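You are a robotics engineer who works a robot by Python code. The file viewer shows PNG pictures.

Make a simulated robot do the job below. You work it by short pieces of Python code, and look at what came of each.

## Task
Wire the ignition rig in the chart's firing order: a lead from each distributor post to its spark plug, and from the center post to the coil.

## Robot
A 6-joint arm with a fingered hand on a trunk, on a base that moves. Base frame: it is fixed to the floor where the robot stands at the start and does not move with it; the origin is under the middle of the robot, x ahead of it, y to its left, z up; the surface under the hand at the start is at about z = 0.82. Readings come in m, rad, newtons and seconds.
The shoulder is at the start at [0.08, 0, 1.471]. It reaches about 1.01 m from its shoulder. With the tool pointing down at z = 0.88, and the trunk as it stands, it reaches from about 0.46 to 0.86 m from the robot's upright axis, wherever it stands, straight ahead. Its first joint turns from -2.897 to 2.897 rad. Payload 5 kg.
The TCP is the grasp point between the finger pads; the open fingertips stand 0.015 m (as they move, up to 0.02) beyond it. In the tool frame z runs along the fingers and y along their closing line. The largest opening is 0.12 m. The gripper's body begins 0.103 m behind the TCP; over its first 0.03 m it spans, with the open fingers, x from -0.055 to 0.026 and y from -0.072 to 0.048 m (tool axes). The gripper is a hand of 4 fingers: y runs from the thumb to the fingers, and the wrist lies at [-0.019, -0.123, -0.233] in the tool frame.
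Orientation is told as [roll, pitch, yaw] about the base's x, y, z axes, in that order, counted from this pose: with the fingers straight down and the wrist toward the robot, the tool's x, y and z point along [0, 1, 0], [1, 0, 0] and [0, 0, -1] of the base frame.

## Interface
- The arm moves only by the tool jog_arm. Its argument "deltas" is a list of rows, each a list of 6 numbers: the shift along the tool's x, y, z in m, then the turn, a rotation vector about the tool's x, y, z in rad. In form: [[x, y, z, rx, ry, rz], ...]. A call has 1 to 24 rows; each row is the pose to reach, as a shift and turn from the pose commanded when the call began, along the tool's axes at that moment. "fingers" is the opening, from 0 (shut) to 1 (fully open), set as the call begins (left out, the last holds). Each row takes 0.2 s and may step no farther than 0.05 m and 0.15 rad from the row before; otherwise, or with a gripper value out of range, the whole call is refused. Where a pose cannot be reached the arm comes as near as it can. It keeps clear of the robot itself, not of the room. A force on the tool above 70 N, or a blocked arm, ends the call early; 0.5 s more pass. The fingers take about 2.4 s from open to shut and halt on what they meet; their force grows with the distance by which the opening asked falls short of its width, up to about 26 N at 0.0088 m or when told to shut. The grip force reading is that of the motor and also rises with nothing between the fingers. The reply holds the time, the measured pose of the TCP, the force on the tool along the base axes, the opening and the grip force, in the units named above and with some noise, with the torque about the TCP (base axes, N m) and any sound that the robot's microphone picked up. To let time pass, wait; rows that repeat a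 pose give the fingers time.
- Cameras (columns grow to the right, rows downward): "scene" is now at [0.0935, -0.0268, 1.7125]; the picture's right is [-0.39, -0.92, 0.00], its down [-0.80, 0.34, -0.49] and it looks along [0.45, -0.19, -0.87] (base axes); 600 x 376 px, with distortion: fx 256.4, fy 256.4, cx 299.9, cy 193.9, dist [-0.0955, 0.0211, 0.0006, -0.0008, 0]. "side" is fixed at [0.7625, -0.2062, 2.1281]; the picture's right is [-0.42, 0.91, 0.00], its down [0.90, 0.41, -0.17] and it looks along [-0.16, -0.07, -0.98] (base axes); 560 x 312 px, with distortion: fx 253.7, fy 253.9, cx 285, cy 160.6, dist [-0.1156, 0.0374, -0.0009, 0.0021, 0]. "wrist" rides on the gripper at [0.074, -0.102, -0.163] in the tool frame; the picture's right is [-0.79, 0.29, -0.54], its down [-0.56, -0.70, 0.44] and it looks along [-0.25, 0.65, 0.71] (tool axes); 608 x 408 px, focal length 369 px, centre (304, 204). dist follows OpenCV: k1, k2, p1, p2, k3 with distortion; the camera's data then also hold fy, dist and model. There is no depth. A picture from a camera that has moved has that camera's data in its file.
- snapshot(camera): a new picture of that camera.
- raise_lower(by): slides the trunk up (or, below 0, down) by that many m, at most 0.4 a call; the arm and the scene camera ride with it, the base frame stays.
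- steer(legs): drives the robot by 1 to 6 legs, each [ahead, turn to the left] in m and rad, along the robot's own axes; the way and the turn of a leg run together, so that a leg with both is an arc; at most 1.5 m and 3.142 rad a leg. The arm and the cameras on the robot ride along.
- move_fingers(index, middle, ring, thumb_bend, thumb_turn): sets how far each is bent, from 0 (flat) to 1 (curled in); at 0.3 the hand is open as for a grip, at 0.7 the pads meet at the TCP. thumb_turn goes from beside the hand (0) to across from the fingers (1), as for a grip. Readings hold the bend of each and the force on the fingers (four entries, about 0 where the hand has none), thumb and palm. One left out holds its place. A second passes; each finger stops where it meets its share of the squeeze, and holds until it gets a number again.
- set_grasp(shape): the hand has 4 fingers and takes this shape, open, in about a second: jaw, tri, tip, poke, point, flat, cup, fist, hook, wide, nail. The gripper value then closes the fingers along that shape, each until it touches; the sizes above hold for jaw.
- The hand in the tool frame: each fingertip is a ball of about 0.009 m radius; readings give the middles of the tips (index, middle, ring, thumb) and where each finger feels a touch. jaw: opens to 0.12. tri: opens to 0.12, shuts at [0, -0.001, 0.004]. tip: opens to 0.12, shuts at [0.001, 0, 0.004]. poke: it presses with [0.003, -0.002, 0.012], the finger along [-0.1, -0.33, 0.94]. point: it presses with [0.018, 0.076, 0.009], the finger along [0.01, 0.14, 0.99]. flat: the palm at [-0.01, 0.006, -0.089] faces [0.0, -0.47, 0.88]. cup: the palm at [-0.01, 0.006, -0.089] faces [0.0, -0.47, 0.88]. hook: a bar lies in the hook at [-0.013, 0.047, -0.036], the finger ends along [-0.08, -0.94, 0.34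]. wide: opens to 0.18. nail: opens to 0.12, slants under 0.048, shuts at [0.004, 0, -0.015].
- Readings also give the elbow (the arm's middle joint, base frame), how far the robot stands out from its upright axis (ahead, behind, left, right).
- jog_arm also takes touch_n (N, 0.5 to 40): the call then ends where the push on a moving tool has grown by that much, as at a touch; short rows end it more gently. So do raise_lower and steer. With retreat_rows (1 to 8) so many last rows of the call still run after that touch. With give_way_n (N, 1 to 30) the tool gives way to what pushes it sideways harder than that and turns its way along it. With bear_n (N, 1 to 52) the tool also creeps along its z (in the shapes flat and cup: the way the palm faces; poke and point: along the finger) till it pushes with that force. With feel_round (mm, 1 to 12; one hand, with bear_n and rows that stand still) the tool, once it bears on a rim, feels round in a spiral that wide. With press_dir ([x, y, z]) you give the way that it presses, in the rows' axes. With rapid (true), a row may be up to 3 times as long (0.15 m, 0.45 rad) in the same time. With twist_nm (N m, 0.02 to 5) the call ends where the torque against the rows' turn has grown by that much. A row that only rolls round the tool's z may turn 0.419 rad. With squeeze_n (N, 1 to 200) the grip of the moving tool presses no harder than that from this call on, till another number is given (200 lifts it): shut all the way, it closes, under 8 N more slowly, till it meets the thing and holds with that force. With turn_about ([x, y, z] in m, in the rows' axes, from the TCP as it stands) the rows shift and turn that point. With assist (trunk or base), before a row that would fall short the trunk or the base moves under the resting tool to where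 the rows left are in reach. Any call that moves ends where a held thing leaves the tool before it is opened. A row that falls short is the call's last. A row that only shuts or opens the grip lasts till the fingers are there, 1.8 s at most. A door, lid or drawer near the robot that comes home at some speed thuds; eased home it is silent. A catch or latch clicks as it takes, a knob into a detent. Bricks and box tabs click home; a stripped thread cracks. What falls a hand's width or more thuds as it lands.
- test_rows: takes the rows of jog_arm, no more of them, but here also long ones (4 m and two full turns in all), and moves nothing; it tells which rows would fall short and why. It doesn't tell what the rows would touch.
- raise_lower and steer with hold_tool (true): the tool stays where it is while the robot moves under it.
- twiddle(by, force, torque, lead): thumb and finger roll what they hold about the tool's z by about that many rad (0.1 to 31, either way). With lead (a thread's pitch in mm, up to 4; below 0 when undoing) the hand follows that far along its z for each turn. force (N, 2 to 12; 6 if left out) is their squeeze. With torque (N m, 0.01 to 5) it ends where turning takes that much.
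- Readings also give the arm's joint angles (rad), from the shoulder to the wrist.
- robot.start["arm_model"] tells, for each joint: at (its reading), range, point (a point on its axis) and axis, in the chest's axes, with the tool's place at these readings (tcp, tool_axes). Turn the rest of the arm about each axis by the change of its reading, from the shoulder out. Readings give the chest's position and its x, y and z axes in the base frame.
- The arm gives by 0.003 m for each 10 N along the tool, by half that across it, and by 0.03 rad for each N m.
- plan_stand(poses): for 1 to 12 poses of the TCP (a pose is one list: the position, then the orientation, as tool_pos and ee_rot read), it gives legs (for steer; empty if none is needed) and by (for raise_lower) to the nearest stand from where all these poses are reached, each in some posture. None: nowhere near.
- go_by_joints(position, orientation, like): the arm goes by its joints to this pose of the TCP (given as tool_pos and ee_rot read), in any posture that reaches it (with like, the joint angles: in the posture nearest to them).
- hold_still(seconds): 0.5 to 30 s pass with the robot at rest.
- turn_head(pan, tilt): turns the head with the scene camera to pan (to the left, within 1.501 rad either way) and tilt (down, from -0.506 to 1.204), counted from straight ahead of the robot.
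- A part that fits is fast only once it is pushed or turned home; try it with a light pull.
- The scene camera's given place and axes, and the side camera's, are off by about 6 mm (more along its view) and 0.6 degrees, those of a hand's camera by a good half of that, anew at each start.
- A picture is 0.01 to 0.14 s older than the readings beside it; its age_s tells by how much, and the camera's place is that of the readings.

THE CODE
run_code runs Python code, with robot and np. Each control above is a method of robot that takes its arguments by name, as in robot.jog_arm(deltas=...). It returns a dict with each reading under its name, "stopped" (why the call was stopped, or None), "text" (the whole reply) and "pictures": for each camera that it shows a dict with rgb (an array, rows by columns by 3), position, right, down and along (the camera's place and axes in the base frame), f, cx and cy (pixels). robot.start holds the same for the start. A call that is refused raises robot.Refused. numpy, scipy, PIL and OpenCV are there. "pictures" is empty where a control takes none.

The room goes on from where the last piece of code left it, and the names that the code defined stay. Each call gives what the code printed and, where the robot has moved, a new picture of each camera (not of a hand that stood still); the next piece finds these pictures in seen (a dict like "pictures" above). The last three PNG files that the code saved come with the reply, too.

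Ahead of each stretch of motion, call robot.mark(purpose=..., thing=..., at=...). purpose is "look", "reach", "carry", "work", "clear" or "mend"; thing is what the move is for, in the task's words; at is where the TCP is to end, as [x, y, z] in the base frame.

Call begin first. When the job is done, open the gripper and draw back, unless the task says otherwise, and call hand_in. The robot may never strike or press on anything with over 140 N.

Request:
begin()

```text
The code runs in /workdir/runs/start0.
t: 0.0
tool_pos: [0.5955, -0.0041, 1.1167]
ee_rot: [-0.001, 0.0, -0.001]
wrist_force: [-0.1, -0.4, 0.3]
ft_torque: [0.02, -0.01, -0.03]
gripper_width: 0.1197
grasp_force: 0.1
shape: jaw
bend: [0.3, 0.3, 0.3, 0.3, 0.97]
finger forces: [0.0, 0.1, 0.0, 0.1, 0.0, 0.1]
fingertips: [[0.0081, 0.067, 0.0041], [-0.0144, 0.0693, 0.0055], [-0.0362, 0.0685, -0.0004], [-0.0003, -0.0692, 0.0021]]
joint angles: [0.061, 0.314, 0.0, 2.201, 0.038, -1.871, -0.037]
elbow: [0.2407, -0.0099, 1.0949]
trunk travel left (down, up): [-0.75, 0.09]
robot x, y, heading: [0.0014, 0.0025, -0.001]
stands out: [0.687, 0.296, 0.338, 0.338]
chest position: [-0.0, -0.0002, 1.4707]
chest axes: [[1.0, 0.0, -0.0001], [0.0, 1.0, 0.0], [0.0001, 0.0, 1.0]]
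head pan, tilt: [-0.4, 1.059]
at 0 s; pictures: scene, wrist, side
```

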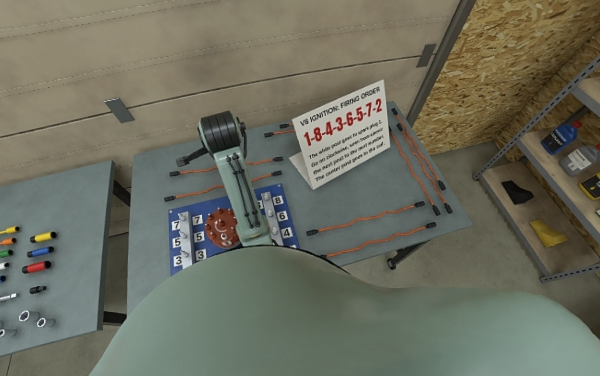

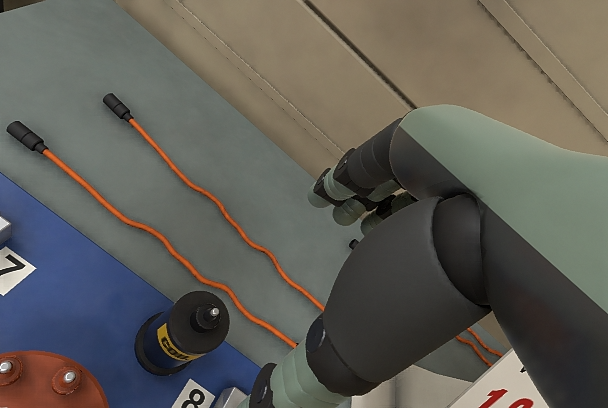

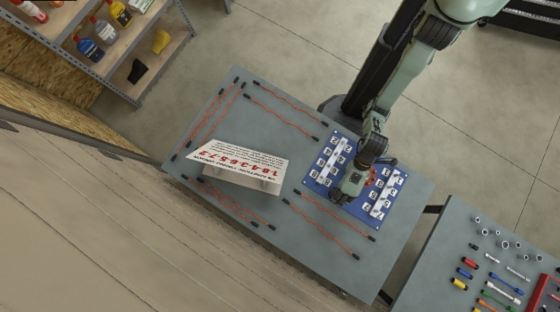

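```python
import numpy as np, cv2
from PIL import Image
print(robot.start.keys())
for k,v in robot.start.items():
    if k not in ('pictures','text'): print(k, v)
P=robot.start['pictures']
for k,p in P.items():
    print(k,{a:b for a,b in p.items() if a!='rgb'}, p['rgb'].shape)
def save(rgb,name,box=None,s=3):
    im=Image.fromarray(np.asarray(rgb).astype(np.uint8))
    if box: im=im.crop(box)
    im=im.resize((int(im.width*s),int(im.height*s)),Image.LANCZOS); im.save(name)
save(P['scene']['rgb'],'a.png',(140,60,480,290),4)
save(P['side']['rgb'],'b.png',(150,50,450,312),4)
save(P['wrist']['rgb'],'c.png',None,2)
```

```text
dict_keys(['stopped', 'text', 't', 'tool_pos', 'ee_rot', 'wrist_force', 'ft_torque', 'gripper_width', 'grasp_force', 'shape', 'bend', 'finger forces', 'fingertips', 'joint angles', 'elbow', 'trunk travel left (down, up)', 'robot x, y, heading', 'stands out', 'chest position', 'chest axes', 'head pan, tilt', 'pictures', 'arm_model'])
stopped None
t 0.0
tool_pos [0.5955, -0.0041, 1.1167]
ee_rot [-0.001, 0.0, -0.001]
wrist_force [-0.1, -0.4, 0.3]
ft_torque [0.02, -0.01, -0.03]
gripper_width 0.1197
grasp_force 0.1
shape jaw
bend [0.3, 0.3, 0.3, 0.3, 0.97]
finger forces [0.0, 0.1, 0.0, 0.1, 0.0, 0.1]
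fingertips [[0.0081, 0.067, 0.0041], [-0.0144, 0.0693, 0.0055], [-0.0362, 0.0685, -0.0004], [-0.0003, -0.0692, 0.0021]]
joint angles [0.061, 0.314, 0.0, 2.201, 0.038, -1.871, -0.037]
elbow [0.2407, -0.0099, 1.0949]
trunk travel left (down, up) [-0.75, 0.09]
robot x, y, heading [0.0014, 0.0025, -0.001]
stands out [0.687, 0.296, 0.338, 0.338]
chest position [-0.0, -0.0002, 1.4707]
chest axes [[1.0, 0.0, -0.0001], [0.0, 1.0, 0.0], [0.0001, 0.0, 1.0]]
head pan, tilt [-0.4, 1.059]
arm_model {'at': [0.06091, 0.31416, 0.0, 2.20138, 0.0384, -1.87029, -0.03648], 'range': [[-2.86234, 2.86234], [-1.15192, 2.16421], [0.0, 0.0], [0.03491, 2.56563], [-2.86234, 2.86234], [-2.00713, 2.00713], [-3.00197, 3.00197]], 'point': [[0.0799, 0.0, 0.1051], [0.0799, 0.0, 0.0001], [0.1176, -0.0023, -0.1161], [0.2423, -0.0099, -0.3751], [0.3372, -0.0157, -0.3097], [0.4723, -0.0239, -0.1223], [0.5145, -0.0239, -0.1782]], 'axis': [[0.0001, 0.0, -1.0], [-0.0608, -0.9981, 0.0], [0.0, 0.0, 0.0], [-0.0608, -0.9981, 0.0], [0.5847, -0.0356, 0.8104], [-0.0297, -0.9993, -0.0225], [0.6021, 0.0001, -0.7984]], 'slides': [False, False, False, False, False, False, False], 'tcp': [0.5953, -0.0044, -0.3553], 'tool_axes': [[0.0006, 1.0, 0.0006], [1.0, -0.0006, 0.0004], [0.0004, 0.0006, -1.0]]}
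scene {'position': array([ 0.0935, -0.0268,  1.7125]), 'right': array([-0.3894, -0.9211,  0.    ]), 'down': array([-0.803 ,  0.3394, -0.4899]), 'along': array([ 0.4513, -0.1908, -0.8718]), 'f': 256.4, 'cx': 299.9, 'cy': 193.9, 'fy': 256.4, 'dist': array([-0.0955,  0.0211,  0.0006, -0.0008,  0.    ]), 'model': 'radial', 'age_s': 0.032} (376, 600, 3)
wrist {'position': array([0.4951, 0.0689, 1.2789]), 'right': array([ 0.287 , -0.79  ,  0.5417]), 'down': array([-0.7008, -0.5588, -0.4435]), 'along': array([ 0.6531, -0.2524, -0.714 ]), 'f': 368.7, 'cx': 304.0, 'cy': 204.0, 'age_s': 0.039} (408, 608, 3)
side {'position': array([ 0.7625, -0.2062,  2.1281]), 'right': array([-0.4174,  0.9087,  0.    ]), 'down': array([ 0.8951,  0.4111, -0.1723]), 'along': array([-0.1566, -0.0719, -0.985 ]), 'f': 253.7, 'cx': 285.0, 'cy': 160.6, 'fy': 253.9, 'dist': array([-0.1156,  0.0374, -0.0009,  0.0021,  0.    ]), 'model': 'radial', 'age_s': 0.05} (312, 560, 3)
at 0 s; pictures: a.png, b.png, c.png
```

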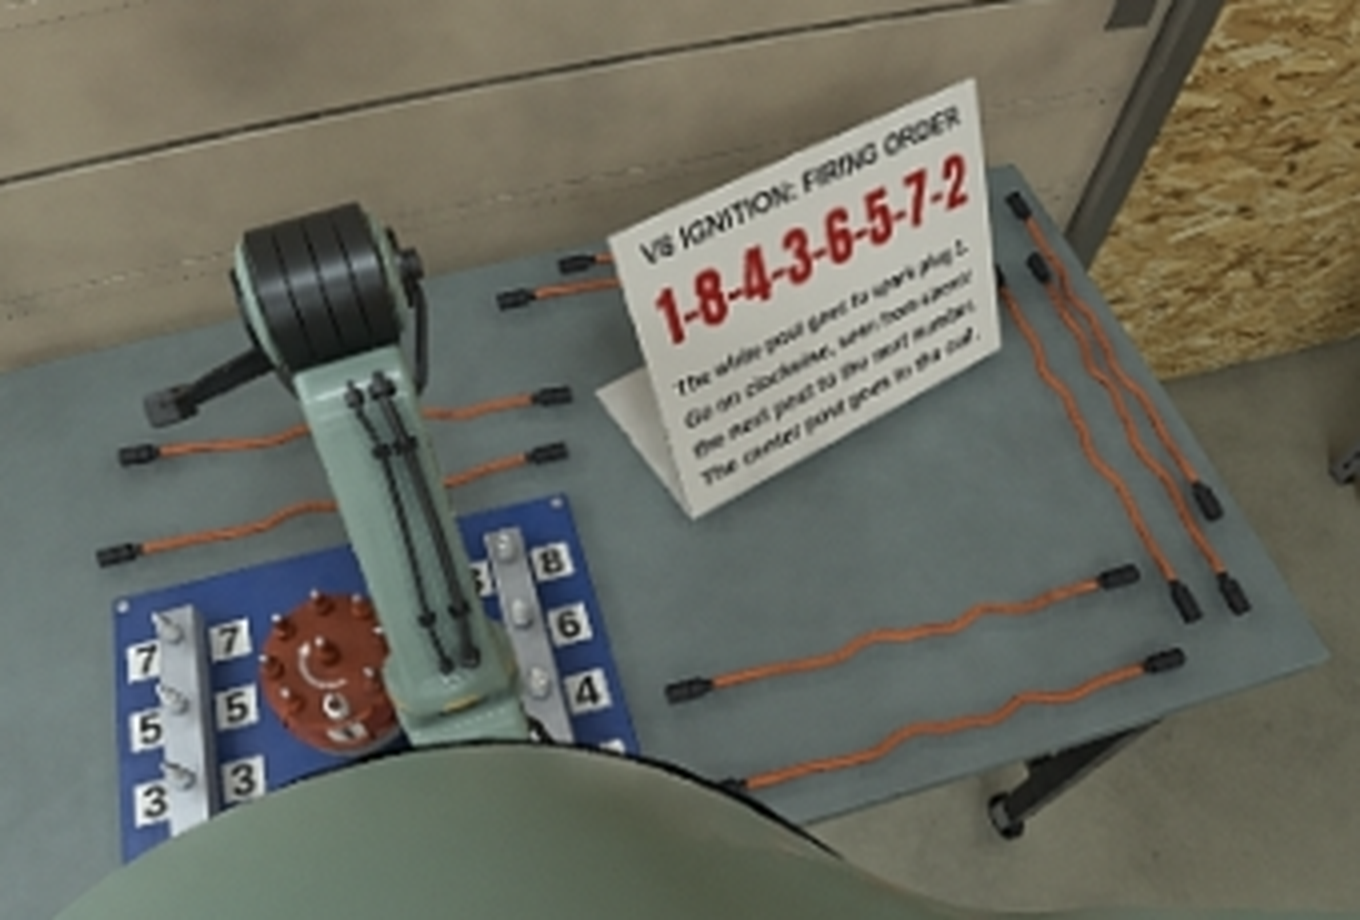

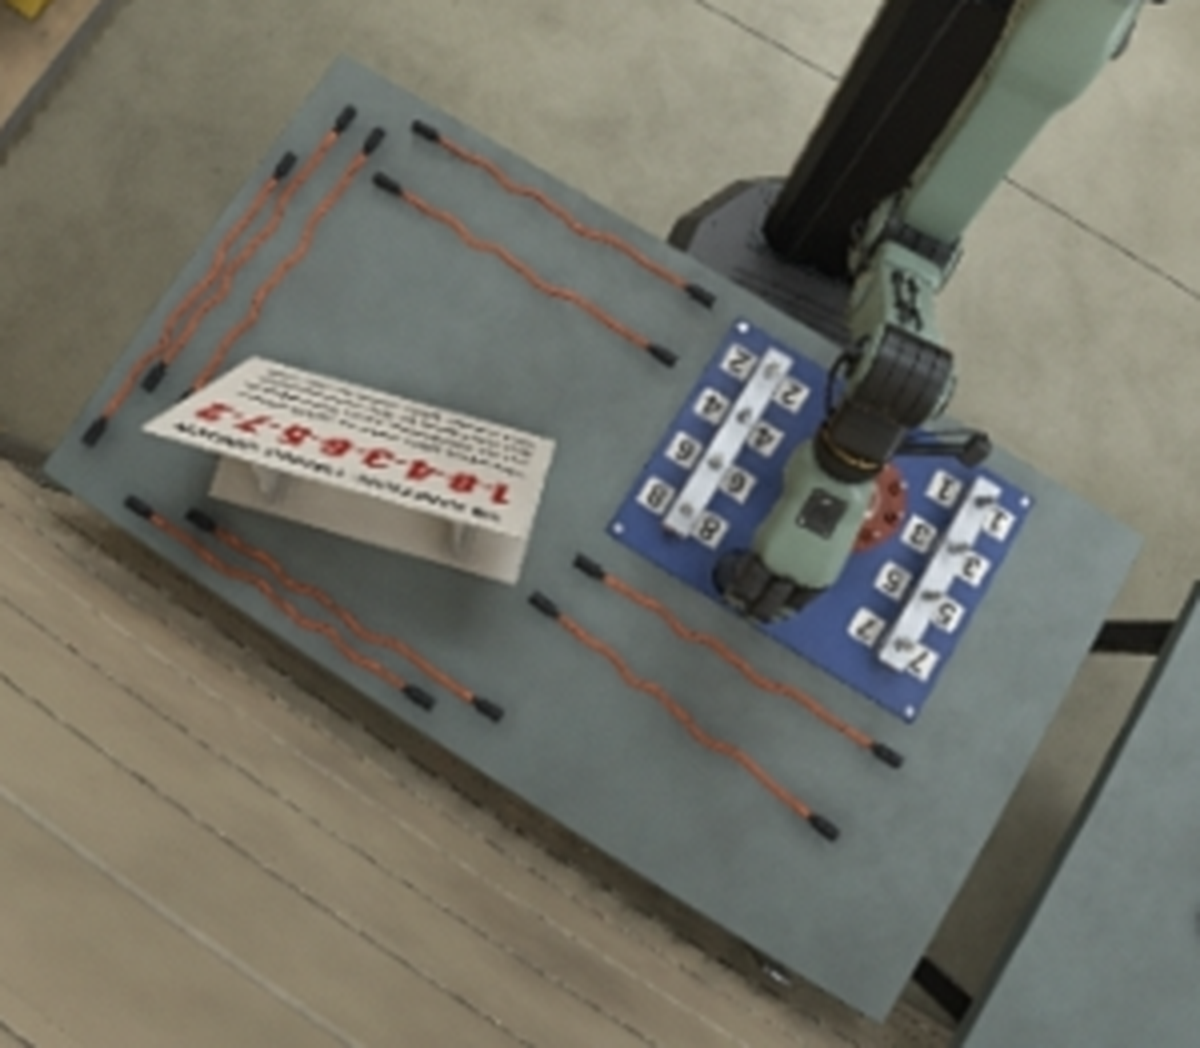

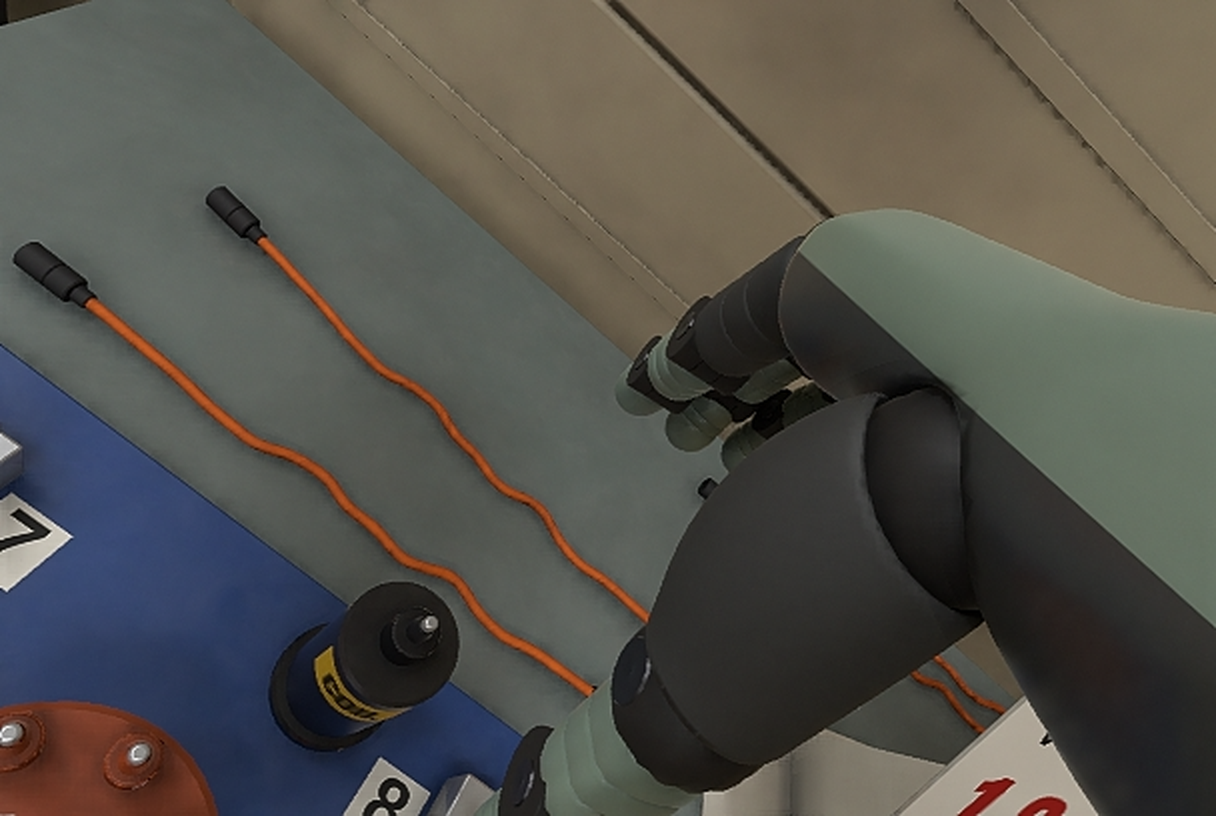

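```python
from scipy.spatial.transform import Rotation as Rot
from scipy.optimize import least_squares
def camK(p):
    K=np.array([[p['f'],0,p['cx']],[0,p.get('fy',p['f']),p['cy']],[0,0,1.]])
    d=np.array(p.get('dist',np.zeros(5)),float)
    R=np.array([p['right'],p['down'],p['along']],float)
    return K,d,R,np.array(p['position'],float)
def proj(p,X):
    K,d,R,C=camK(p); X=np.atleast_2d(np.array(X,float))
    Xc=(X-C)@R.T
    uv,_=cv2.projectPoints(Xc,np.zeros(3),np.zeros(3),K,d)
    return uv[:,0,:]
def ray(p,uv):
    K,d,R,C=camK(p)
    n=cv2.undistortPointsIter(np.array([[uv]],float),K,d,None,None,(3,100,1e-10))[0,0]
    v=R.T@np.array([n[0],n[1],1.]); return C,v/np.linalg.norm(v)
def onz(p,uv,z):
    C,v=ray(p,uv); return C+v*(z-C[2])/v[2]
def tri(obs):
    A=np.zeros((3,3));b=np.zeros(3);rs=[ray(p,uv) for p,uv in obs]
    for C,v in rs:
        M=np.eye(3)-np.outer(v,v);A+=M;b+=M@C
    X=np.linalg.solve(A,b)
    return X,[float(np.linalg.norm(np.cross(X-C,v))) for C,v in rs]
def avg(cam,n=6):
    ims=[]
    for i in range(n):
        r=robot.snapshot(camera=cam); p=r['pictures'][cam]; ims.append(p['rgb'].astype(float))
    p=dict(p); p['rgb']=np.mean(ims,0); return p
np.set_printoptions(precision=4,suppress=True,linewidth=150)
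S0=avg('scene');D0=avg('side');W0=avg('wrist',3)
print(robot.snapshot(camera='side')['text'])
save(S0['rgb'],'a.png',(160,170,320,280),8)
save(D0['rgb'],'b.png',(290,120,420,240),9)
# boots from both
sc=lambda x,y:(140+x/4-.5,60+y/4-.5); sd=lambda x,y:(150+x/4-.5,50+y/4-.5)
pairs={'A_l':((118,555),(886,755)),'A_r':((547,454),(589,567)),'B_l':((138,455),(824,827)),'B_r':((551,396),(543,604)),
'C_l':((688,690),(662,353)),'C_r':((1118,576),(386,184)),'D_r':((1163,660),(424,130)),'E_n':((1185,601),(374,141)),'F_n':((1235,594),(345,118)),'G_n':((1208,501),(286,166)),
'F_f':((1038,268),(154,378)),'G_f':((1018,206),(94,431)),'H_l':((514,299),(488,709)),'I_l':((576,263),(419,698)),'screw7':((122,606),(909,711)),'screw8':((557,502),(617,527))}
for k,(a,b) in pairs.items():
    print(k,*tri([(S0,sc(*a)),(D0,sd(*b))]))
```

```text
taken
A_l [0.7364 0.2651 0.8275] [0.0058675030915957965, 0.005867503091595854]
A_r [ 0.6769 -0.1742  0.8324] [0.006435375350978116, 0.006435375350978067]
B_l [0.85   0.2264 0.8286] [0.00571570497723303, 0.005715704977233005]
B_r [ 0.7443 -0.2059  0.8334] [0.008514583893437564, 0.00851458389343747]
C_l [ 0.3828 -0.2018  0.8372] [0.006516454183402149, 0.006516454183402267]
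C_r [ 0.3227 -0.6384  0.8379] [0.0068943625041093665, 0.006894362504109303]
D_r [ 0.2307 -0.6254  0.8397] [0.007553748067741847, 0.0075537480677419205]
E_n [ 0.273  -0.6825  0.84  ] [0.0062067098752210045, 0.006206709875220903]
F_n [ 0.2586 -0.7352  0.8399] [0.006498919066956708, 0.006498919066956847]
G_n [ 0.3561 -0.7769  0.8412] [0.006168344153431924, 0.006168344153431956]
F_f [ 0.696  -0.797   0.8417] [0.00864264457848515, 0.008642644578484753]
G_f [ 0.7935 -0.8364  0.8411] [0.009936598917794656, 0.009936598917794765]
H_l [ 0.8916 -0.2146  0.8324] [0.007843732717651371, 0.007843732717651415]
I_l [ 0.916  -0.2993  0.833 ] [0.007382808460709672, 0.0073828084607096564]
screw7 [0.6741 0.2691 0.8325] [0.005263681522150067, 0.005263681522150158]
screw8 [ 0.6159 -0.1627  0.8366] [0.006427151532618114, 0.006427151532618222]
at 0 s; pictures: a.png, b.png
```

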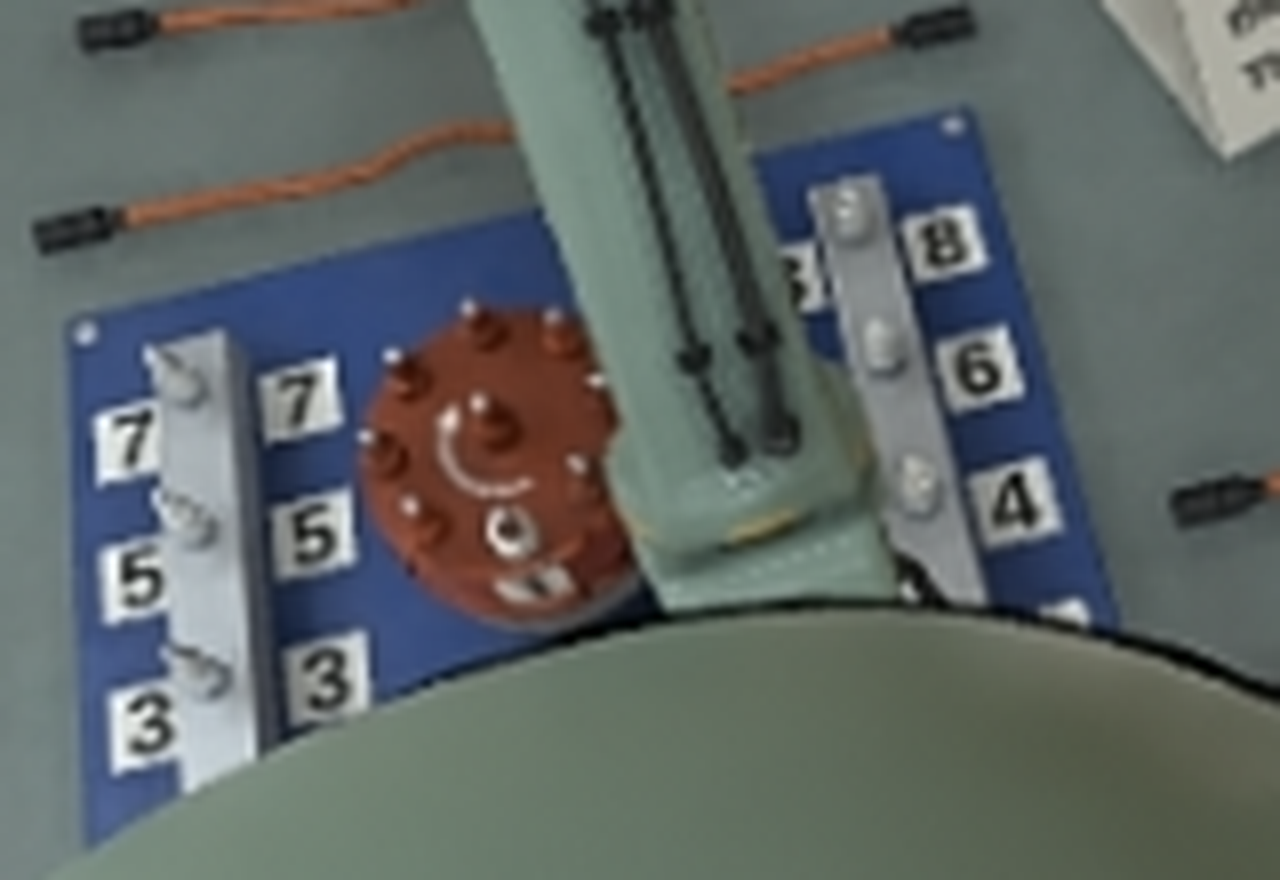

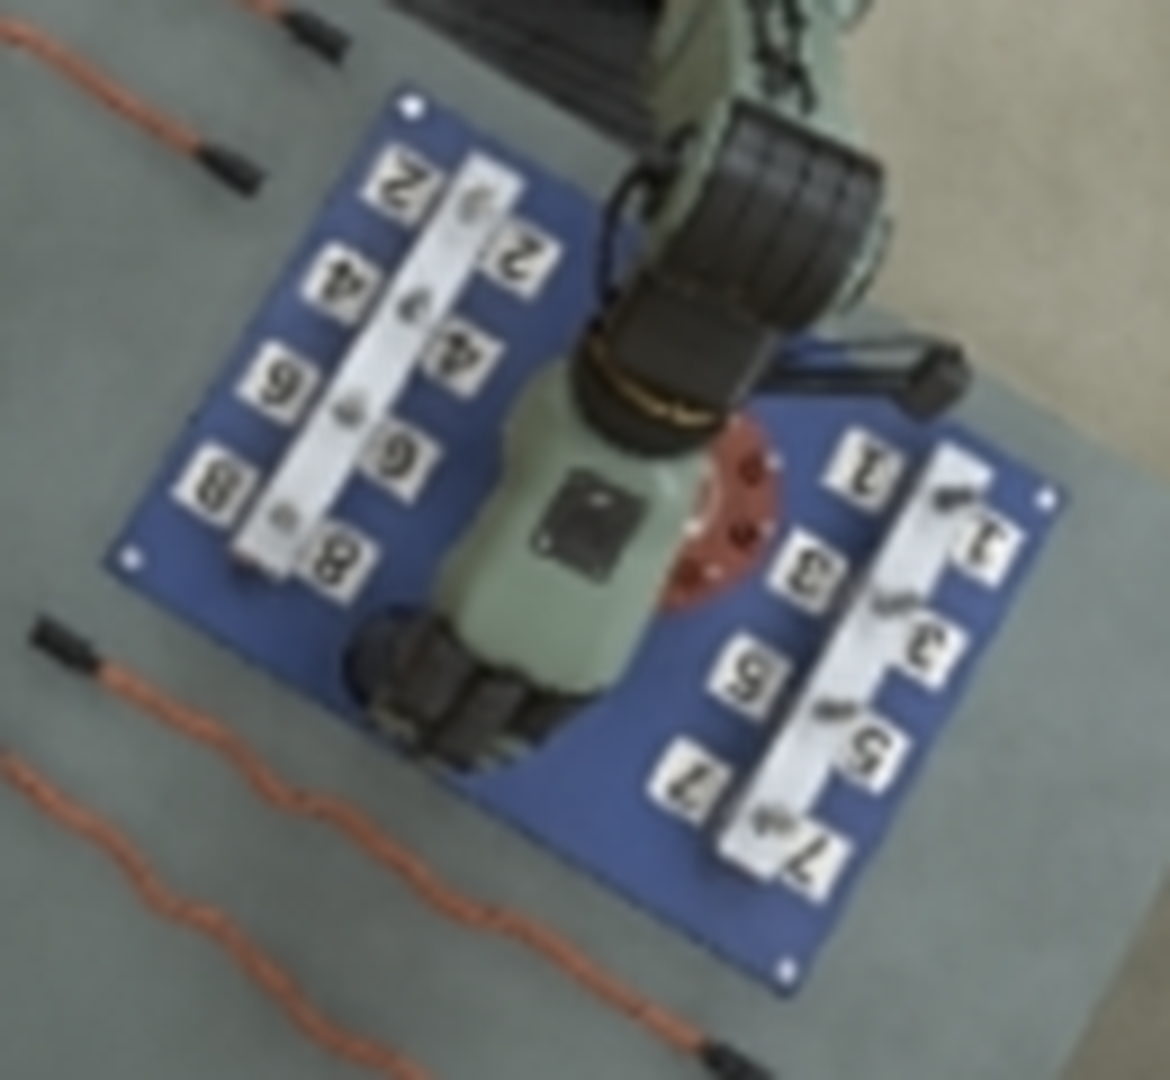

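```python
sc2=lambda x,y:(160+x/8-.5,170+y/8-.5); sd2=lambda x,y:(290+x/9-.5,120+y/9-.5); wr=lambda x,y:(x/2-.5,y/2-.5)
T={'p7':[(S0,sc2(152,352)),(D0,sd2(790,828))],'p5':[(S0,sc2(160,497)),(D0,sd2(853,713))],'p3':[(S0,sc2(170,652)),(D0,sd2(918,600))],
'p8':[(S0,sc2(845,195)),(D0,sd2(285,518))],'p6':[(S0,sc2(880,330)),(D0,sd2(350,410))],'p4':[(S0,sc2(918,472)),(D0,sd2(415,305))],
'dA':[(S0,sc2(410,507)),(D0,sd2(776,461))],'dB':[(S0,sc2(366,436)),(D0,sd2(768,527))],'dC':[(S0,sc2(391,355)),(D0,sd2(714,572))],
'dD':[(S0,sc2(468,306)),(W0,wr(10,735))],'dE':[(S0,sc2(555,318)),(W0,wr(140,752))],
'A_l':[(S0,sc(118,555)),(W0,wr(50,272))],'B_l':[(S0,sc(138,455)),(W0,wr(233,210))],
'A_l2':[(D0,sd(886,755)),(W0,wr(50,272))],'B_l2':[(D0,sd(824,827)),(W0,wr(233,210))]}
for k,o in T.items(): print(k,*tri(o))
for z in (.90,.92,.94): print(z,onz(W0,wr(428,624),z), onz(W0,wr(330,690),.83))
for uv in [(20,250),(78,292),(92,303),(213,195),(252,228),(263,240)]: print(uv,onz(W0,wr(*uv),.83))
save(W0['rgb'],'a.png',(0,80,160,170),8)
save(W0['rgb'],'b.png',(0,280,260,408),5)
```

```text
p7 [0.6081 0.219  0.8989] [0.005088116969329621, 0.005088116969329629]
p5 [0.5369 0.2275 0.9005] [0.005001117700021125, 0.005001117700021062]
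p3 [0.4656 0.2362 0.9039] [0.0038930818712930616, 0.0038930818712931354]
p8 [ 0.5674 -0.0949  0.8906] [0.006305888688088248, 0.006305888688088306]
p6 [ 0.4973 -0.0863  0.8888] [0.00576470743569241, 0.005764707435692346]
p4 [ 0.4276 -0.0774  0.8888] [0.004605821310623621, 0.004605821310623614]
dA [0.4498 0.1126 0.985 ] [0.003211452600586157, 0.00321145260058613]
dB [0.4837 0.1209 0.9874] [0.0035753646049598584, 0.003575364604959699]
dC [0.5158 0.1046 0.9839] [0.003475044757740073, 0.0034750447577400817]
dD [0.519  0.0858 0.9953] [0.012992415064482768, 0.012992415064482787]
dE [0.5374 0.0574 0.9265] [0.008972465895820906, 0.008972465895820896]
A_l [0.758  0.2792 0.7975] [0.002361601870763697, 0.002361601870763612]
B_l [0.9402 0.2621 0.7238] [0.0013383903114990243, 0.0013383903114988877]
A_l2 [0.7362 0.2586 0.8345] [0.0021187816215966194, 0.002118781621596617]
B_l2 [0.8491 0.2202 0.8355] [0.0019950727899639194, 0.0019950727899638618]
0.9 [ 0.6419 -0.017   0.9   ] [0.6096 0.0002 0.83  ]
0.92 [ 0.6342 -0.0125  0.92  ] [0.6096 0.0002 0.83  ]
0.94 [ 0.6264 -0.008   0.94  ] [0.6096 0.0002 0.83  ]
(20, 250) [0.7407 0.2821 0.83  ]
(78, 292) [0.7373 0.2448 0.83  ]
(92, 303) [0.7359 0.2353 0.83  ]
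(213, 195) [0.8549 0.24   0.83  ]
(252, 228) [0.8502 0.2072 0.83  ]
(263, 240) [0.8469 0.1965 0.83  ]
at 0 s; pictures: a.png, b.png
```

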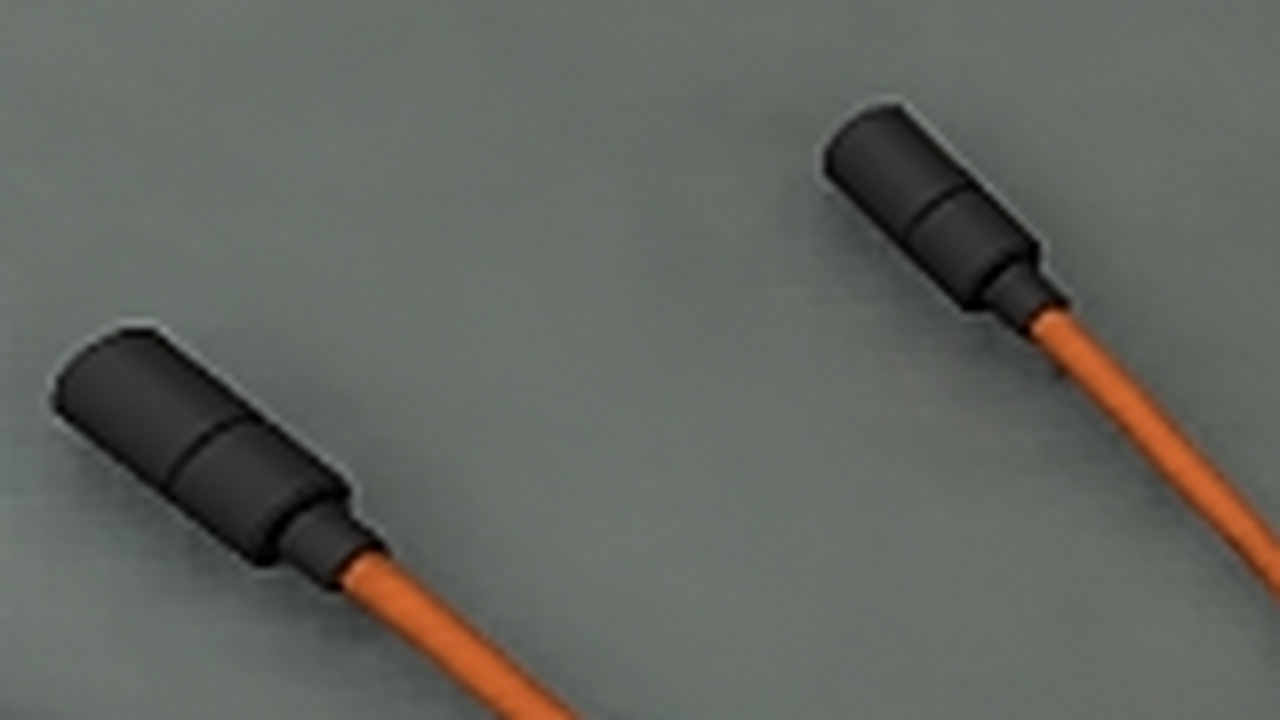

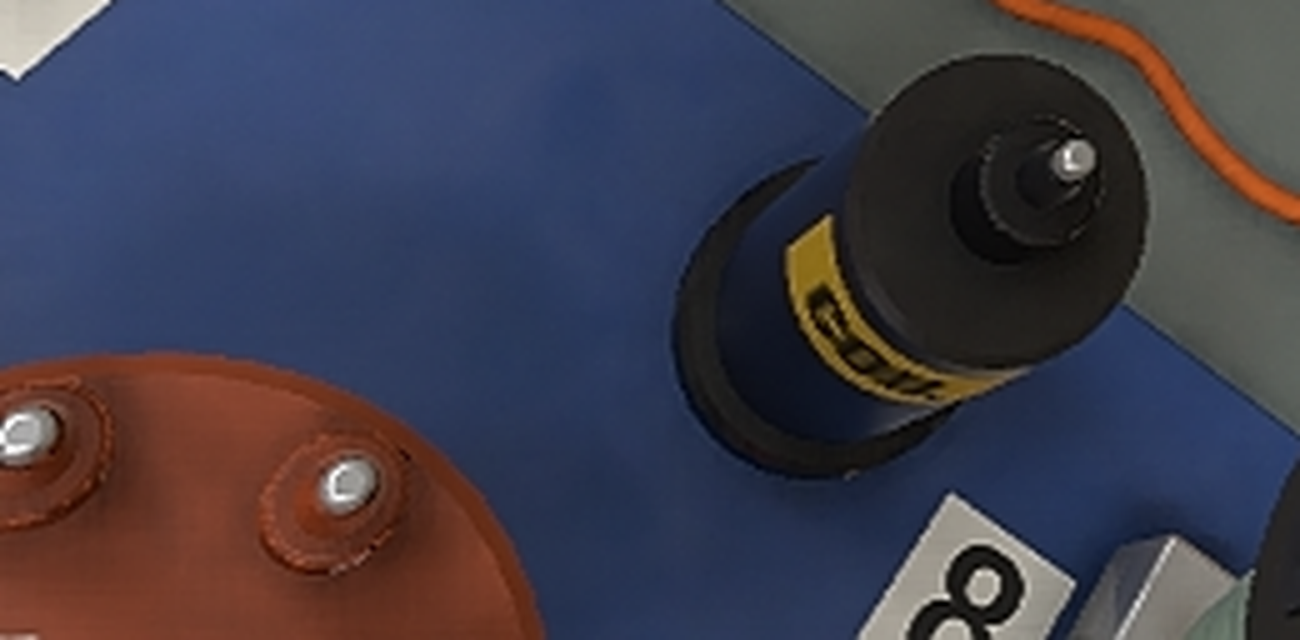

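```python
AM=robot.start['arm_model']
JI=[0,1,3,4,5,6]
q_at=np.array(AM['at'])[JI]; q_rng=np.array(AM['range'])[JI]
j_pt=np.array(AM['point'])[JI]; j_ax=np.array(AM['axis'])[JI]; j_ax/=np.linalg.norm(j_ax,axis=1)[:,None]
tcp0=np.array(AM['tcp']); Rt0=Rot.from_matrix(np.array(AM['tool_axes']).T).as_matrix()
RB=np.array([[0,1,0],[1,0,0],[0,0,-1.]]).T
def rv(v):
    v=np.asarray(v,float); t=np.linalg.norm(v)
    if t<1e-12: return np.eye(3)
    k=v/t;K=np.array([[0,-k[2],k[1]],[k[2],0,-k[0]],[-k[1],k[0],0]])
    return np.eye(3)+np.sin(t)*K+(1-np.cos(t))*K@K
def logR(R): return Rot.from_matrix(R).as_rotvec()
def e2R(e): return Rot.from_euler('xyz',e).as_matrix()@RB
def R2e(R): return Rot.from_matrix(R@RB.T).as_euler('xyz')
def fk(q,stand=(0,0,0,1.4707)):
    R=rv([0,0,stand[2]]);t=np.array([stand[0],stand[1],stand[3]],float);pts=[];axs=[]
    for i in range(6):
        pts.append(R@j_pt[i]+t);axs.append(R@j_ax[i])
        Ri=rv(j_ax[i]*(q[i]-q_at[i])); t=R@(j_pt[i]-Ri@j_pt[i])+t; R=R@Ri
    return R@tcp0+t,R@Rt0,np.array(pts),np.array(axs)
def ik(p,R,q0,stand=(0,0,0,1.4707),it=40,clip=True):
    q=np.array(q0,float)
    for i in range(it):
        pp,RR,pts,axs=fk(q,stand)
        e=np.r_[p-pp,0.3*logR(R@RR.T)]
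        if np.linalg.norm(e)<1e-5: break
        J=np.vstack([np.cross(axs,pp-pts).T,0.3*axs.T])
        dq=J.T@np.linalg.solve(J@J.T+1e-5*np.eye(6),e)
        dq*=min(1,0.5/np.abs(dq).max())
        q=q+dq
        if clip:q=np.clip(q,q_rng[:,0],q_rng[:,1])
    return q,np.linalg.norm(e)
wr_tool=Rt0.T@(j_pt[4]-tcp0); print('wrist',wr_tool,'axis7',Rt0.T@j_ax[5], 'p7',Rt0.T@(j_pt[5]-tcp0))
print('upper',np.linalg.norm(j_pt[2]-j_pt[1]),'fore',np.linalg.norm(j_pt[4]-j_pt[2]))
def Rpick(az,s,th):
    # az: azimuth of the boot's mouth; s=+1 mouth toward tool +x; th angle from tool z
    m=np.array([s*np.sin(th),0,np.cos(th)]); d=np.array([-s*np.cos(th),0,np.sin(th)])
    M=np.array([np.cos(az),np.sin(az),0]);D=np.array([0,0,-1.])
    return np.c_[M,D,np.cross(M,D)]@np.c_[m,d,np.cross(m,d)].T
def Rins(yaw,s,th):
    # yaw: azimuth of tool y
    m=np.array([s*np.sin(th),0,np.cos(th)]); y=np.array([0,1.,0])
    Y=np.array([np.cos(yaw),np.sin(yaw),0]);D=np.array([0,0,-1.])
    return np.c_[D,Y,np.cross(D,Y)]@np.c_[m,y,np.cross(m,y)].T
def marg(q): return np.min(np.minimum(q-q_rng[:,0],q_rng[:,1]-q))
def feas(p,R,stand=(0,0,0,1.4707)):
    best=None
    for s in [q_at,[q_at[0],.3,1.6,1.2,-1.2,-.5],[q_at[0],.3,1.6,-1.2,-1.2,.5]]:
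        s=np.array(s,float); s[0]=-np.arctan2(p[1]-stand[1],p[0]-stand[0]-.08)+stand[2]
        q,e=ik(np.array(p),R,s,stand)
        if e<1e-3: return q
    return None
d2r=np.pi/180
def rngstr(f,vals):
    return ''.join('#' if f(v) is not None else '.' for v in vals)
vals=np.arange(-180,180,15)
print('az -180..165 step 15')
for h in (1.4707,1.37):
  st=(0,0,0,h);print('h',h)
  for nm,p in {'A_r':(.677,-.174,.83),'A_l':(.736,.262,.83),'B_l':(.85,.22,.83),'C_l':(.383,-.2,.83),'C_r':(.32,-.64,.83),'H_l':(.89,-.215,.83)}.items():
    print(nm,[rngstr(lambda a:feas(p,Rpick(a*d2r,s,50*d2r),st),vals) for s in (1,-1)])
  for nm,p in {'dist':(.48,.07,.99),'p1':(.39,.24,.9),'p7':(.61,.22,.9),'p2':(.36,-.07,.9),'p8':(.57,-.095,.9)}.items():
    print(nm,[rngstr(lambda a:feas(p,Rins(a*d2r,s,50*d2r),st),vals) for s in (1,-1)])
```

```text
wrist [-0.0194 -0.1229 -0.2331] axis7 [-0.      0.6018  0.7987] p7 [-0.0194 -0.0807 -0.1771]
upper 0.40895820079807665 fore 0.3420582406550089
az -180..165 step 15
h 1.4707
A_r ['.........##########.....', '....##########..........']
A_l ['.............######.....', '........######..........']
B_l ['........................', '........................']
C_l ['.......###############..', '#############...........']
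C_r ['.......#######..........', '.########...............']
H_l ['........................', '........................']
dist ['...........##########...', '.....###########........']
p1 ['............############', '......#############.....']
p7 ['...........############.', '.....###########........']
p2 ['.........##########.....', '....##########..........']
p8 ['.......##############...', '...############.........']
h 1.37
A_r ['........############....', '..#############.........']
A_l ['............#########...', '......##########........']
B_l ['.............######.....', '........#####...........']
C_l ['........###########.....', '.###########............']
C_r ['.....##########.........', '##########..............']
H_l ['............###.........', '........##..............']
dist ['...........##########...', '......#########.........']
p1 ['.............##########.', '.......##########.......']
p7 ['..........#############.', '.....############.......']
p2 ['..........#########.....', '.....########...........']
p8 ['.........###########....', '...############.........']
at 0 s; pictures: none, as the robot has not moved
```

```python
robot.mark(purpose='reach',thing='first lead',at=[0.736,0.258,0.833])
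r=robot.set_grasp(shape='tip'); print(r['text'])
for nm,(a,b) in {'chartTL':((608,238),(520,531)),'chartTR':((974,79),(143,431)),'chartBL':((694,519),(556,440)),'chartBR':((1000,348),(254,356)),'footL':((596,393),(516,584)),'tabNR':((1327,657),(341,56)),'tabFR':((1012,166),(45,470))}.items():
    print(nm,*tri([(S0,sc(*a)),(D0,sd(*b))]))
for nm,b in {'footR':(208,494),'tabNL':(1142,541),'tabFL':(880,1022),'H_r':(200,520),'I_r':(138,507),'E_f':(187,398),'D_l':(701,294),'s2':(742,327),'s1':(1024,502)}.items(): print(nm,onz(D0,sd(*b),.828))
```

```text
t: 0.9
tool_pos: [0.5954, -0.0041, 1.1169]
ee_rot: [-0.001, 0.0, -0.003]
wrist_force: [0.2, -0.2, 0.9]
ft_torque: [-0.02, -0.02, 0.0]
gripper_width: 0.116
grasp_force: 0.0
shape: tip
bend: [0.32, 0.9, 0.94, 0.3, 0.97]
finger forces: [0.0, 0.1, 0.0, 0.1, 0.1, 0.0]
fingertips: [[0.0001, 0.0643, 0.0051], [-0.0122, -0.0047, -0.0503], [-0.0331, -0.0086, -0.0631], [-0.0008, -0.0697, 0.0019]]
joint angles: [0.061, 0.314, 0.0, 2.203, 0.038, -1.871, -0.037]
elbow: [0.2407, -0.0099, 1.0949]
trunk travel left (down, up): [-0.75, 0.09]
robot x, y, heading: [0.0014, 0.0025, -0.001]
stands out: [0.672, 0.296, 0.338, 0.338]
chest position: [-0.0001, -0.0002, 1.4707]
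chest axes: [[1.0, 0.0, 0.0], [0.0, 1.0, 0.0], [0.0, 0.0, 1.0]]
head pan, tilt: [-0.4, 1.059]
chartTL [ 0.691  -0.2573  1.0906] [0.007925265385232595, 0.00792526538523277]
chartTR [ 0.7639 -0.6693  1.086 ] [0.0057362116858672456, 0.005736211685867154]
chartBL [ 0.5459 -0.2809  0.8343] [0.005914026980793017, 0.005914026980793084]
chartBR [ 0.6127 -0.6894  0.8368] [0.008438802016501589, 0.008438802016501823]
footL [ 0.735  -0.2506  0.8262] [0.005618349810548269, 0.005618349810548182]
tabNR [ 0.1683 -0.7923  0.8233] [0.006795457183850883, 0.00679545718385092]
tabFR [ 0.8678 -0.8799  0.8301] [0.008442235706883246, 0.00844223570688318]
footR [ 0.7982 -0.6709  0.828 ]
tabNL [0.3425 0.4759 0.828 ]
tabFL [1.0401 0.3792 0.828 ]
H_r [ 0.833  -0.6647  0.828 ]
I_r [ 0.8534 -0.7487  0.828 ]
E_f [ 0.6965 -0.7573  0.828 ]
D_l [ 0.2809 -0.1928  0.828 ]
s2 [ 0.3002 -0.125   0.828 ]
s1 [0.3611 0.3081 0.828 ]
at 1 s; pictures: scene, wrist, side
```

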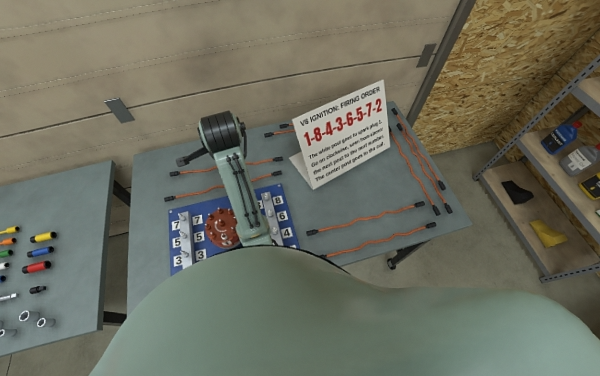

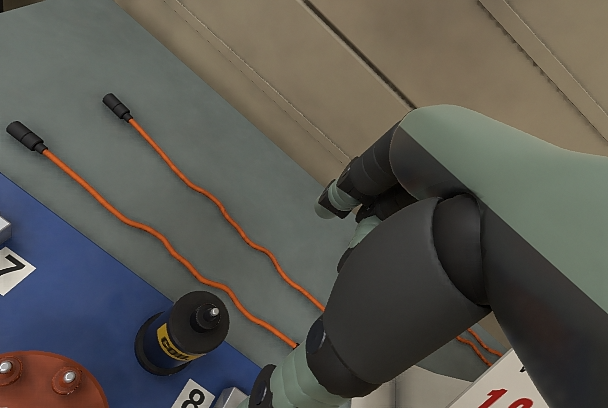

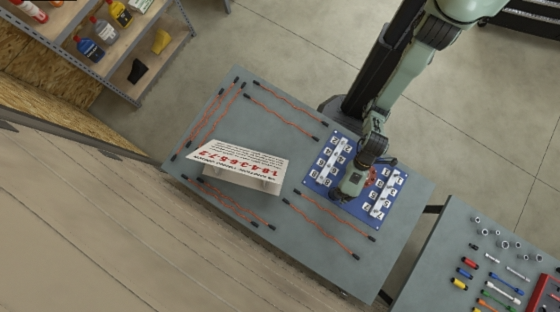

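```python
import pickle,time
ST={'r':r}
LOG=[]
def cur():
    r=ST['r']; return np.array(r['tool_pos'],float),e2R(r['ee_rot'])
def curq(): return np.array(ST['r']['joint angles'])[JI]
def stand():
    r=ST['r']; c=r['chest position']; a=r['chest axes'][0]; return (c[0],c[1],np.arctan2(a[1],a[0]),c[2])
def brief(r):
    print('t',r['t'],'stop',r['stopped'],'p',r['tool_pos'],'e',r['ee_rot'],'F',r['wrist_force'],'w',r['gripper_width'],'g',r['grasp_force'],'q',r['joint angles'],'h',r['chest position'][2])
    for l in r['text'].split('\n'):
        if l.split(':')[0] not in ('t','tool_pos','ee_rot','wrist_force','ft_torque','gripper_width','grasp_force','shape','bend','finger forces','fingertips','joint angles','elbow','trunk travel left (down, up)','robot x, y, heading','stands out','chest position','chest axes','head pan, tilt'): print('   |',l)
def upd(r,show=True):
    ST['r']=r
    if show: brief(r)
    return r
# crude collision model
def hand_sph(w=0.03):
    return np.array([[0.004,w/2+.022,-.018,.011],[.008,.05,-.05,.013],[.01,.03,-.1,.016],[0,-w/2-.022,-.022,.011],[0,-.05,-.055,.016],[0,-.045,-.1,.022],
    [-.014,.03,-.045,.013],[-.036,.03,-.055,.013],[-.033,-.009,-.063,.01],[-.035,.02,-.11,.028],[.005,.02,-.11,.025],[-.03,-.04,-.125,.032],[0,-.04,-.125,.03],
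    [-.019,-.05,-.14,.04],[-.019,-.081,-.177,.044],[-.019,-.123,-.233,.062],[.078,-.11,-.173,.024],[.04,-.095,-.175,.016]])
HN=['iDIP','iPIP','iMCP','tIP','tMCP','tbase','midK','ringK','ringT','palm1','palm2','palm3','palm4','wr1','wr2','wrist','cam','brk']+['fore']*5+['upper']*3
def d_cyl(X,c,r,z0,z1):
    dr=np.linalg.norm(X[:,:2]-np.array(c[:2]),axis=1)-r; dz=np.maximum(X[:,2]-z1,z0-X[:,2])
    return np.where((dr>0)&(dz>0),np.hypot(dr,dz),np.maximum(dr,dz))
def d_box(X,c,R,h):
    d=np.abs((X-np.array(c))@R)-np.array(h); return np.linalg.norm(np.maximum(d,0),axis=1)+np.minimum(d.max(1),0)
POS={'p1':[.394,.245,.897],'p3':[.466,.236,.897],'p5':[.537,.2275,.897],'p7':[.608,.219,.897],'p2':[.357,-.069,.897],'p4':[.428,-.077,.897],'p6':[.497,-.086,.897],'p8':[.567,-.095,.897],
'coil':[.61,0,.98],'dc':[.478,.074,.985]}
DONE=set()
_a,_b,_c=np.array([.546,-.281,.825]),np.array([.613,-.689,.825]),np.array([.693,-.257,1.09])
_u=(_b-_a)/np.linalg.norm(_b-_a);_v=(_c-_a)-_u*((_c-_a)@_u);_H=np.linalg.norm(_v);_v/=_H
def obst(X):
    Rr=rv([0,0,-7.5*d2r]);o={}
    o['table']=d_box(X,[.605,-.205,.80],Rr,[.355,.64,.022])
    o['board']=d_box(X,[.488,.072,.825],Rr,[.17,.23,.005])
    o['railL']=d_box(X,[.5,.232,.84],Rr,[.135,.018,.02]);o['railR']=d_box(X,[.462,-.082,.84],Rr,[.135,.018,.02])
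    for k,p in POS.items():
        o[k]=d_cyl(X,p,.009,.82,p[2]+(.035 if k in DONE else 0))
    o['cap']=d_cyl(X,POS['dc'],.066,.82,.957);o['coilb']=d_cyl(X,POS['coil'],.028,.82,.945)
    o['chart']=d_box(X,(_a+_b)/2+_v*_H/2,np.c_[_u,_v,np.cross(_u,_v)],[.212,_H/2,.004])
    o['chartback']=d_box(X,[.69,-.47,.87],rv([0,0,9*d2r]),[.07,.2,.05])
    o['door']=-(X-np.array([1.06,.38,0]))@Rr[:,0]
    return o
def clear(q,st,w=.03):
    p,R,pts,_=fk(q,st);H=hand_sph(w)
    X=[p+H[:,:3]@R.T];rad=[H[:,3]]
    X.append(np.array([pts[4]+(pts[3]-pts[4])*t for t in(.3,.55,.8,1)]+[pts[2]]));rad.append([.05]*4+[.06])
    X.append(np.array([pts[2]+(pts[1]-pts[2])*t for t in(.25,.5,.75)]));rad.append([.065]*3)
    X=np.vstack(X);rad=np.concatenate(rad);best=(9,'','')
    for k,d in obst(X).items():
        d=d-rad;i=d.argmin()
        if d[i]<best[0]:best=(round(float(d[i]),3),k,HN[i])
    return best
def chk(p,R,st):
    q=feas(p,R,st)
    if q is None: return None
    return q.round(2),round(marg(q),2),clear(q,st)
TH=50*d2r
for h in (1.47,1.40,1.33):
    st=(0,0,0,h);print('h',h)
    print(' A_l',chk((.738,.26,.833),Rpick(85*d2r,1,TH),st))
    print(' B_l',chk((.85,.22,.833),Rpick(80*d2r,1,TH),st))
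    print(' C_l',chk((.383,-.2,.833),Rpick(80*d2r,1,TH),st))
    for s in (1,-1):
        print(' tailL',s,chk((.76,.32,.833),Rpick(15*d2r,s,TH),st))
        print(' tailR',s,chk((.38,-.45,.833),Rpick(-95*d2r,s,TH),st))
    for y in (20,50,80): print(' p3',y,chk((.466,.236,.9),Rins(y*d2r,1,TH),st))
    for y in (20,50,80): print(' dC',y,chk((.516,.105,.99),Rins(y*d2r,1,TH),st))
    for y in (50,80,110): print(' p6',y,chk((.497,-.086,.9),Rins(y*d2r,1,TH),st))
```

```text
h 1.47
 A_l (array([-0.2 ,  0.45,  0.87,  0.66, -0.55,  0.1 ]), np.float64(0.83), (-0.005, 'dc', 'fore'))
 B_l None
 C_l (array([ 1.15, -0.  ,  1.5 ,  0.91, -1.61, -0.75]), np.float64(0.4), (0.016, 'table', 'iDIP'))
 tailL 1 None
 tailR 1 (array([ 0.6 ,  0.44,  0.89, -0.84, -1.69,  2.93]), np.float64(0.07), (0.016, 'table', 'iDIP'))
 tailL -1 (array([-0.28,  0.83,  0.24,  1.13, -0.71, -2.56]), np.float64(0.2), (0.011, 'table', 'iDIP'))
 tailR -1 (array([ 1.01, -0.05,  1.62,  0.28, -0.69, -1.3 ]), np.float64(0.94), (0.011, 'table', 'iDIP'))
 p3 20 (array([-1.02,  0.07,  1.61, -1.02, -1.54,  0.32]), np.float64(0.47), (0.018, 'p1', 'tIP'))
 p3 50 (array([-0.94, -0.18,  1.87, -0.85, -1.06, -0.05]), np.float64(0.69), (0.022, 'p3', 'iDIP'))
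 p3 80 (array([-0.62, -0.33,  1.99, -0.03, -0.63, -1.07]), np.float64(0.58), (0.022, 'p3', 'iDIP'))
 dC 20 (array([-0.69, -0.06,  2.02, -0.9 , -1.43, -0.09]), np.float64(0.54), (0.021, 'dc', 'tIP'))
 dC 50 (array([-0.47, -0.27,  2.21, -0.41, -0.99, -0.66]), np.float64(0.35), (0.009, 'dc', 'tIP'))
 dC 80 (array([-0.05, -0.29,  2.23,  0.55, -1.05, -1.7 ]), np.float64(0.34), (0.009, 'dc', 'tIP'))
 p6 50 (array([ 0.33, -0.39,  2.03,  0.55, -0.73, -1.75]), np.float64(0.53), (0.005, 'cap', 'iMCP'))
 p6 80 (array([ 0.65, -0.22,  1.9 ,  0.99, -1.36, -2.41]), np.float64(0.59), (0.022, 'p6', 'iDIP'))
 p6 110 (array([ 0.71,  0.04,  1.64,  1.04, -1.85, -2.71]), np.float64(0.15), (0.02, 'p4', 'iPIP'))
h 1.4
 A_l (array([-0.2 ,  0.39,  1.17,  0.48, -0.76,  0.32]), np.float64(1.14), (-0.035, 'dc', 'fore'))
 B_l (array([-0.13,  0.77,  0.5 ,  0.7 , -0.51,  0.06]), np.float64(0.47), (0.016, 'table', 'iDIP'))
 C_l (array([ 1.15, -0.02,  1.72,  0.92, -1.74, -0.58]), np.float64(0.27), (0.016, 'table', 'iDIP'))
 tailL 1 (array([-0.68,  0.81,  0.43, -0.98, -1.15,  2.62]), np.float64(0.38), (0.016, 'table', 'iDIP'))
 tailR 1 (array([ 0.6 ,  0.38,  1.19, -0.88, -1.85,  2.74]), np.float64(0.16), (0.016, 'table', 'iDIP'))
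 tailL -1 (array([-0.28,  0.63,  0.86,  0.81, -0.96, -2.1 ]), np.float64(0.82), (0.011, 'table', 'iDIP'))
 tailR -1 (array([ 1.01, -0.05,  1.83,  0.22, -0.89, -1.23]), np.float64(0.74), (0.011, 'table', 'iDIP'))
 p3 20 (array([-1.02,  0.09,  1.79, -1.03, -1.64,  0.15]), np.float64(0.36), (0.018, 'p1', 'tIP'))
 p3 50 (array([-0.94, -0.16,  2.06, -0.78, -1.2 , -0.22]), np.float64(0.51), (0.022, 'p3', 'iDIP'))
 p3 80 (array([-0.62, -0.31,  2.19, -0.02, -0.84, -1.08]), np.float64(0.38), (0.022, 'p3', 'iDIP'))
 dC 20 (array([-0.69,  0.01,  2.17, -0.89, -1.57, -0.26]), np.float64(0.4), (0.021, 'dc', 'tIP'))
 dC 50 (array([-0.47, -0.2 ,  2.38, -0.36, -1.2 , -0.76]), np.float64(0.19), (0.009, 'dc', 'tIP'))
 dC 80 (array([-0.05, -0.22,  2.39,  0.49, -1.25, -1.58]), np.float64(0.17), (0.009, 'dc', 'tIP'))
 p6 50 (array([ 0.33, -0.38,  2.23,  0.45, -0.91, -1.61]), np.float64(0.34), (0.005, 'cap', 'iMCP'))
 p6 80 (array([ 0.65, -0.2 ,  2.09,  0.96, -1.48, -2.24]), np.float64(0.47), (0.022, 'p6', 'iDIP'))
 p6 110 (array([ 0.71,  0.06,  1.83,  1.1 , -1.95, -2.52]), np.float64(0.06), (0.02, 'p4', 'iPIP'))
h 1.33
 A_l (array([-0.2 ,  0.39,  1.38,  0.41, -0.95,  0.44]), np.float64(1.06), (-0.051, 'dc', 'fore'))
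 B_l (array([-0.13,  0.68,  0.89,  0.47, -0.76,  0.34]), np.float64(0.86), (-0.029, 'dc', 'fore'))
 C_l (array([ 1.15,  0.  ,  1.9 ,  0.96, -1.86, -0.41]), np.float64(0.15), (0.016, 'table', 'iDIP'))
 tailL 1 (array([-0.68,  0.69,  0.87, -0.89, -1.34,  2.35]), np.float64(0.65), (0.016, 'table', 'iDIP'))
 tailR 1 (array([ 0.6 ,  0.38,  1.4 , -0.94, -1.98,  2.57]), np.float64(0.03), (0.016, 'table', 'iDIP'))
 tailL -1 (array([-0.28,  0.6 ,  1.1 ,  0.72, -1.12, -1.92]), np.float64(0.89), (-0.014, 'cap', 'fore'))
 tailR -1 (array([ 1.01, -0.02,  2.  ,  0.2 , -1.09, -1.18]), np.float64(0.56), (0.011, 'table', 'iDIP'))
 p3 20 (array([-1.02,  0.14,  1.94, -1.05, -1.75, -0.03]), np.float64(0.26), (0.018, 'p1', 'tIP'))
 p3 50 (array([-0.94, -0.1 ,  2.22, -0.73, -1.36, -0.38]), np.float64(0.34), (0.022, 'p3', 'iDIP'))
 p3 80 (array([-0.62, -0.26,  2.36, -0.02, -1.07, -1.09]), np.float64(0.21), (0.022, 'p3', 'iDIP'))
 dC 20 (array([-0.69,  0.11,  2.29, -0.9 , -1.71, -0.44]), np.float64(0.28), (0.021, 'dc', 'tIP'))
 dC 50 (array([-0.47, -0.07,  2.51, -0.34, -1.45, -0.85]), np.float64(0.06), (0.009, 'dc', 'tIP'))
 dC 80 (array([-0.05, -0.09,  2.53,  0.47, -1.49, -1.45]), np.float64(0.04), (0.009, 'dc', 'tIP'))
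 p6 50 (array([ 0.33, -0.32,  2.4 ,  0.39, -1.12, -1.5 ]), np.float64(0.16), (0.005, 'cap', 'iMCP'))
 p6 80 (array([ 0.65, -0.14,  2.25,  0.96, -1.61, -2.05]), np.float64(0.31), (0.022, 'p6', 'iDIP'))
 p6 110 None
at 1 s; pictures: none, as the robot has not moved
```

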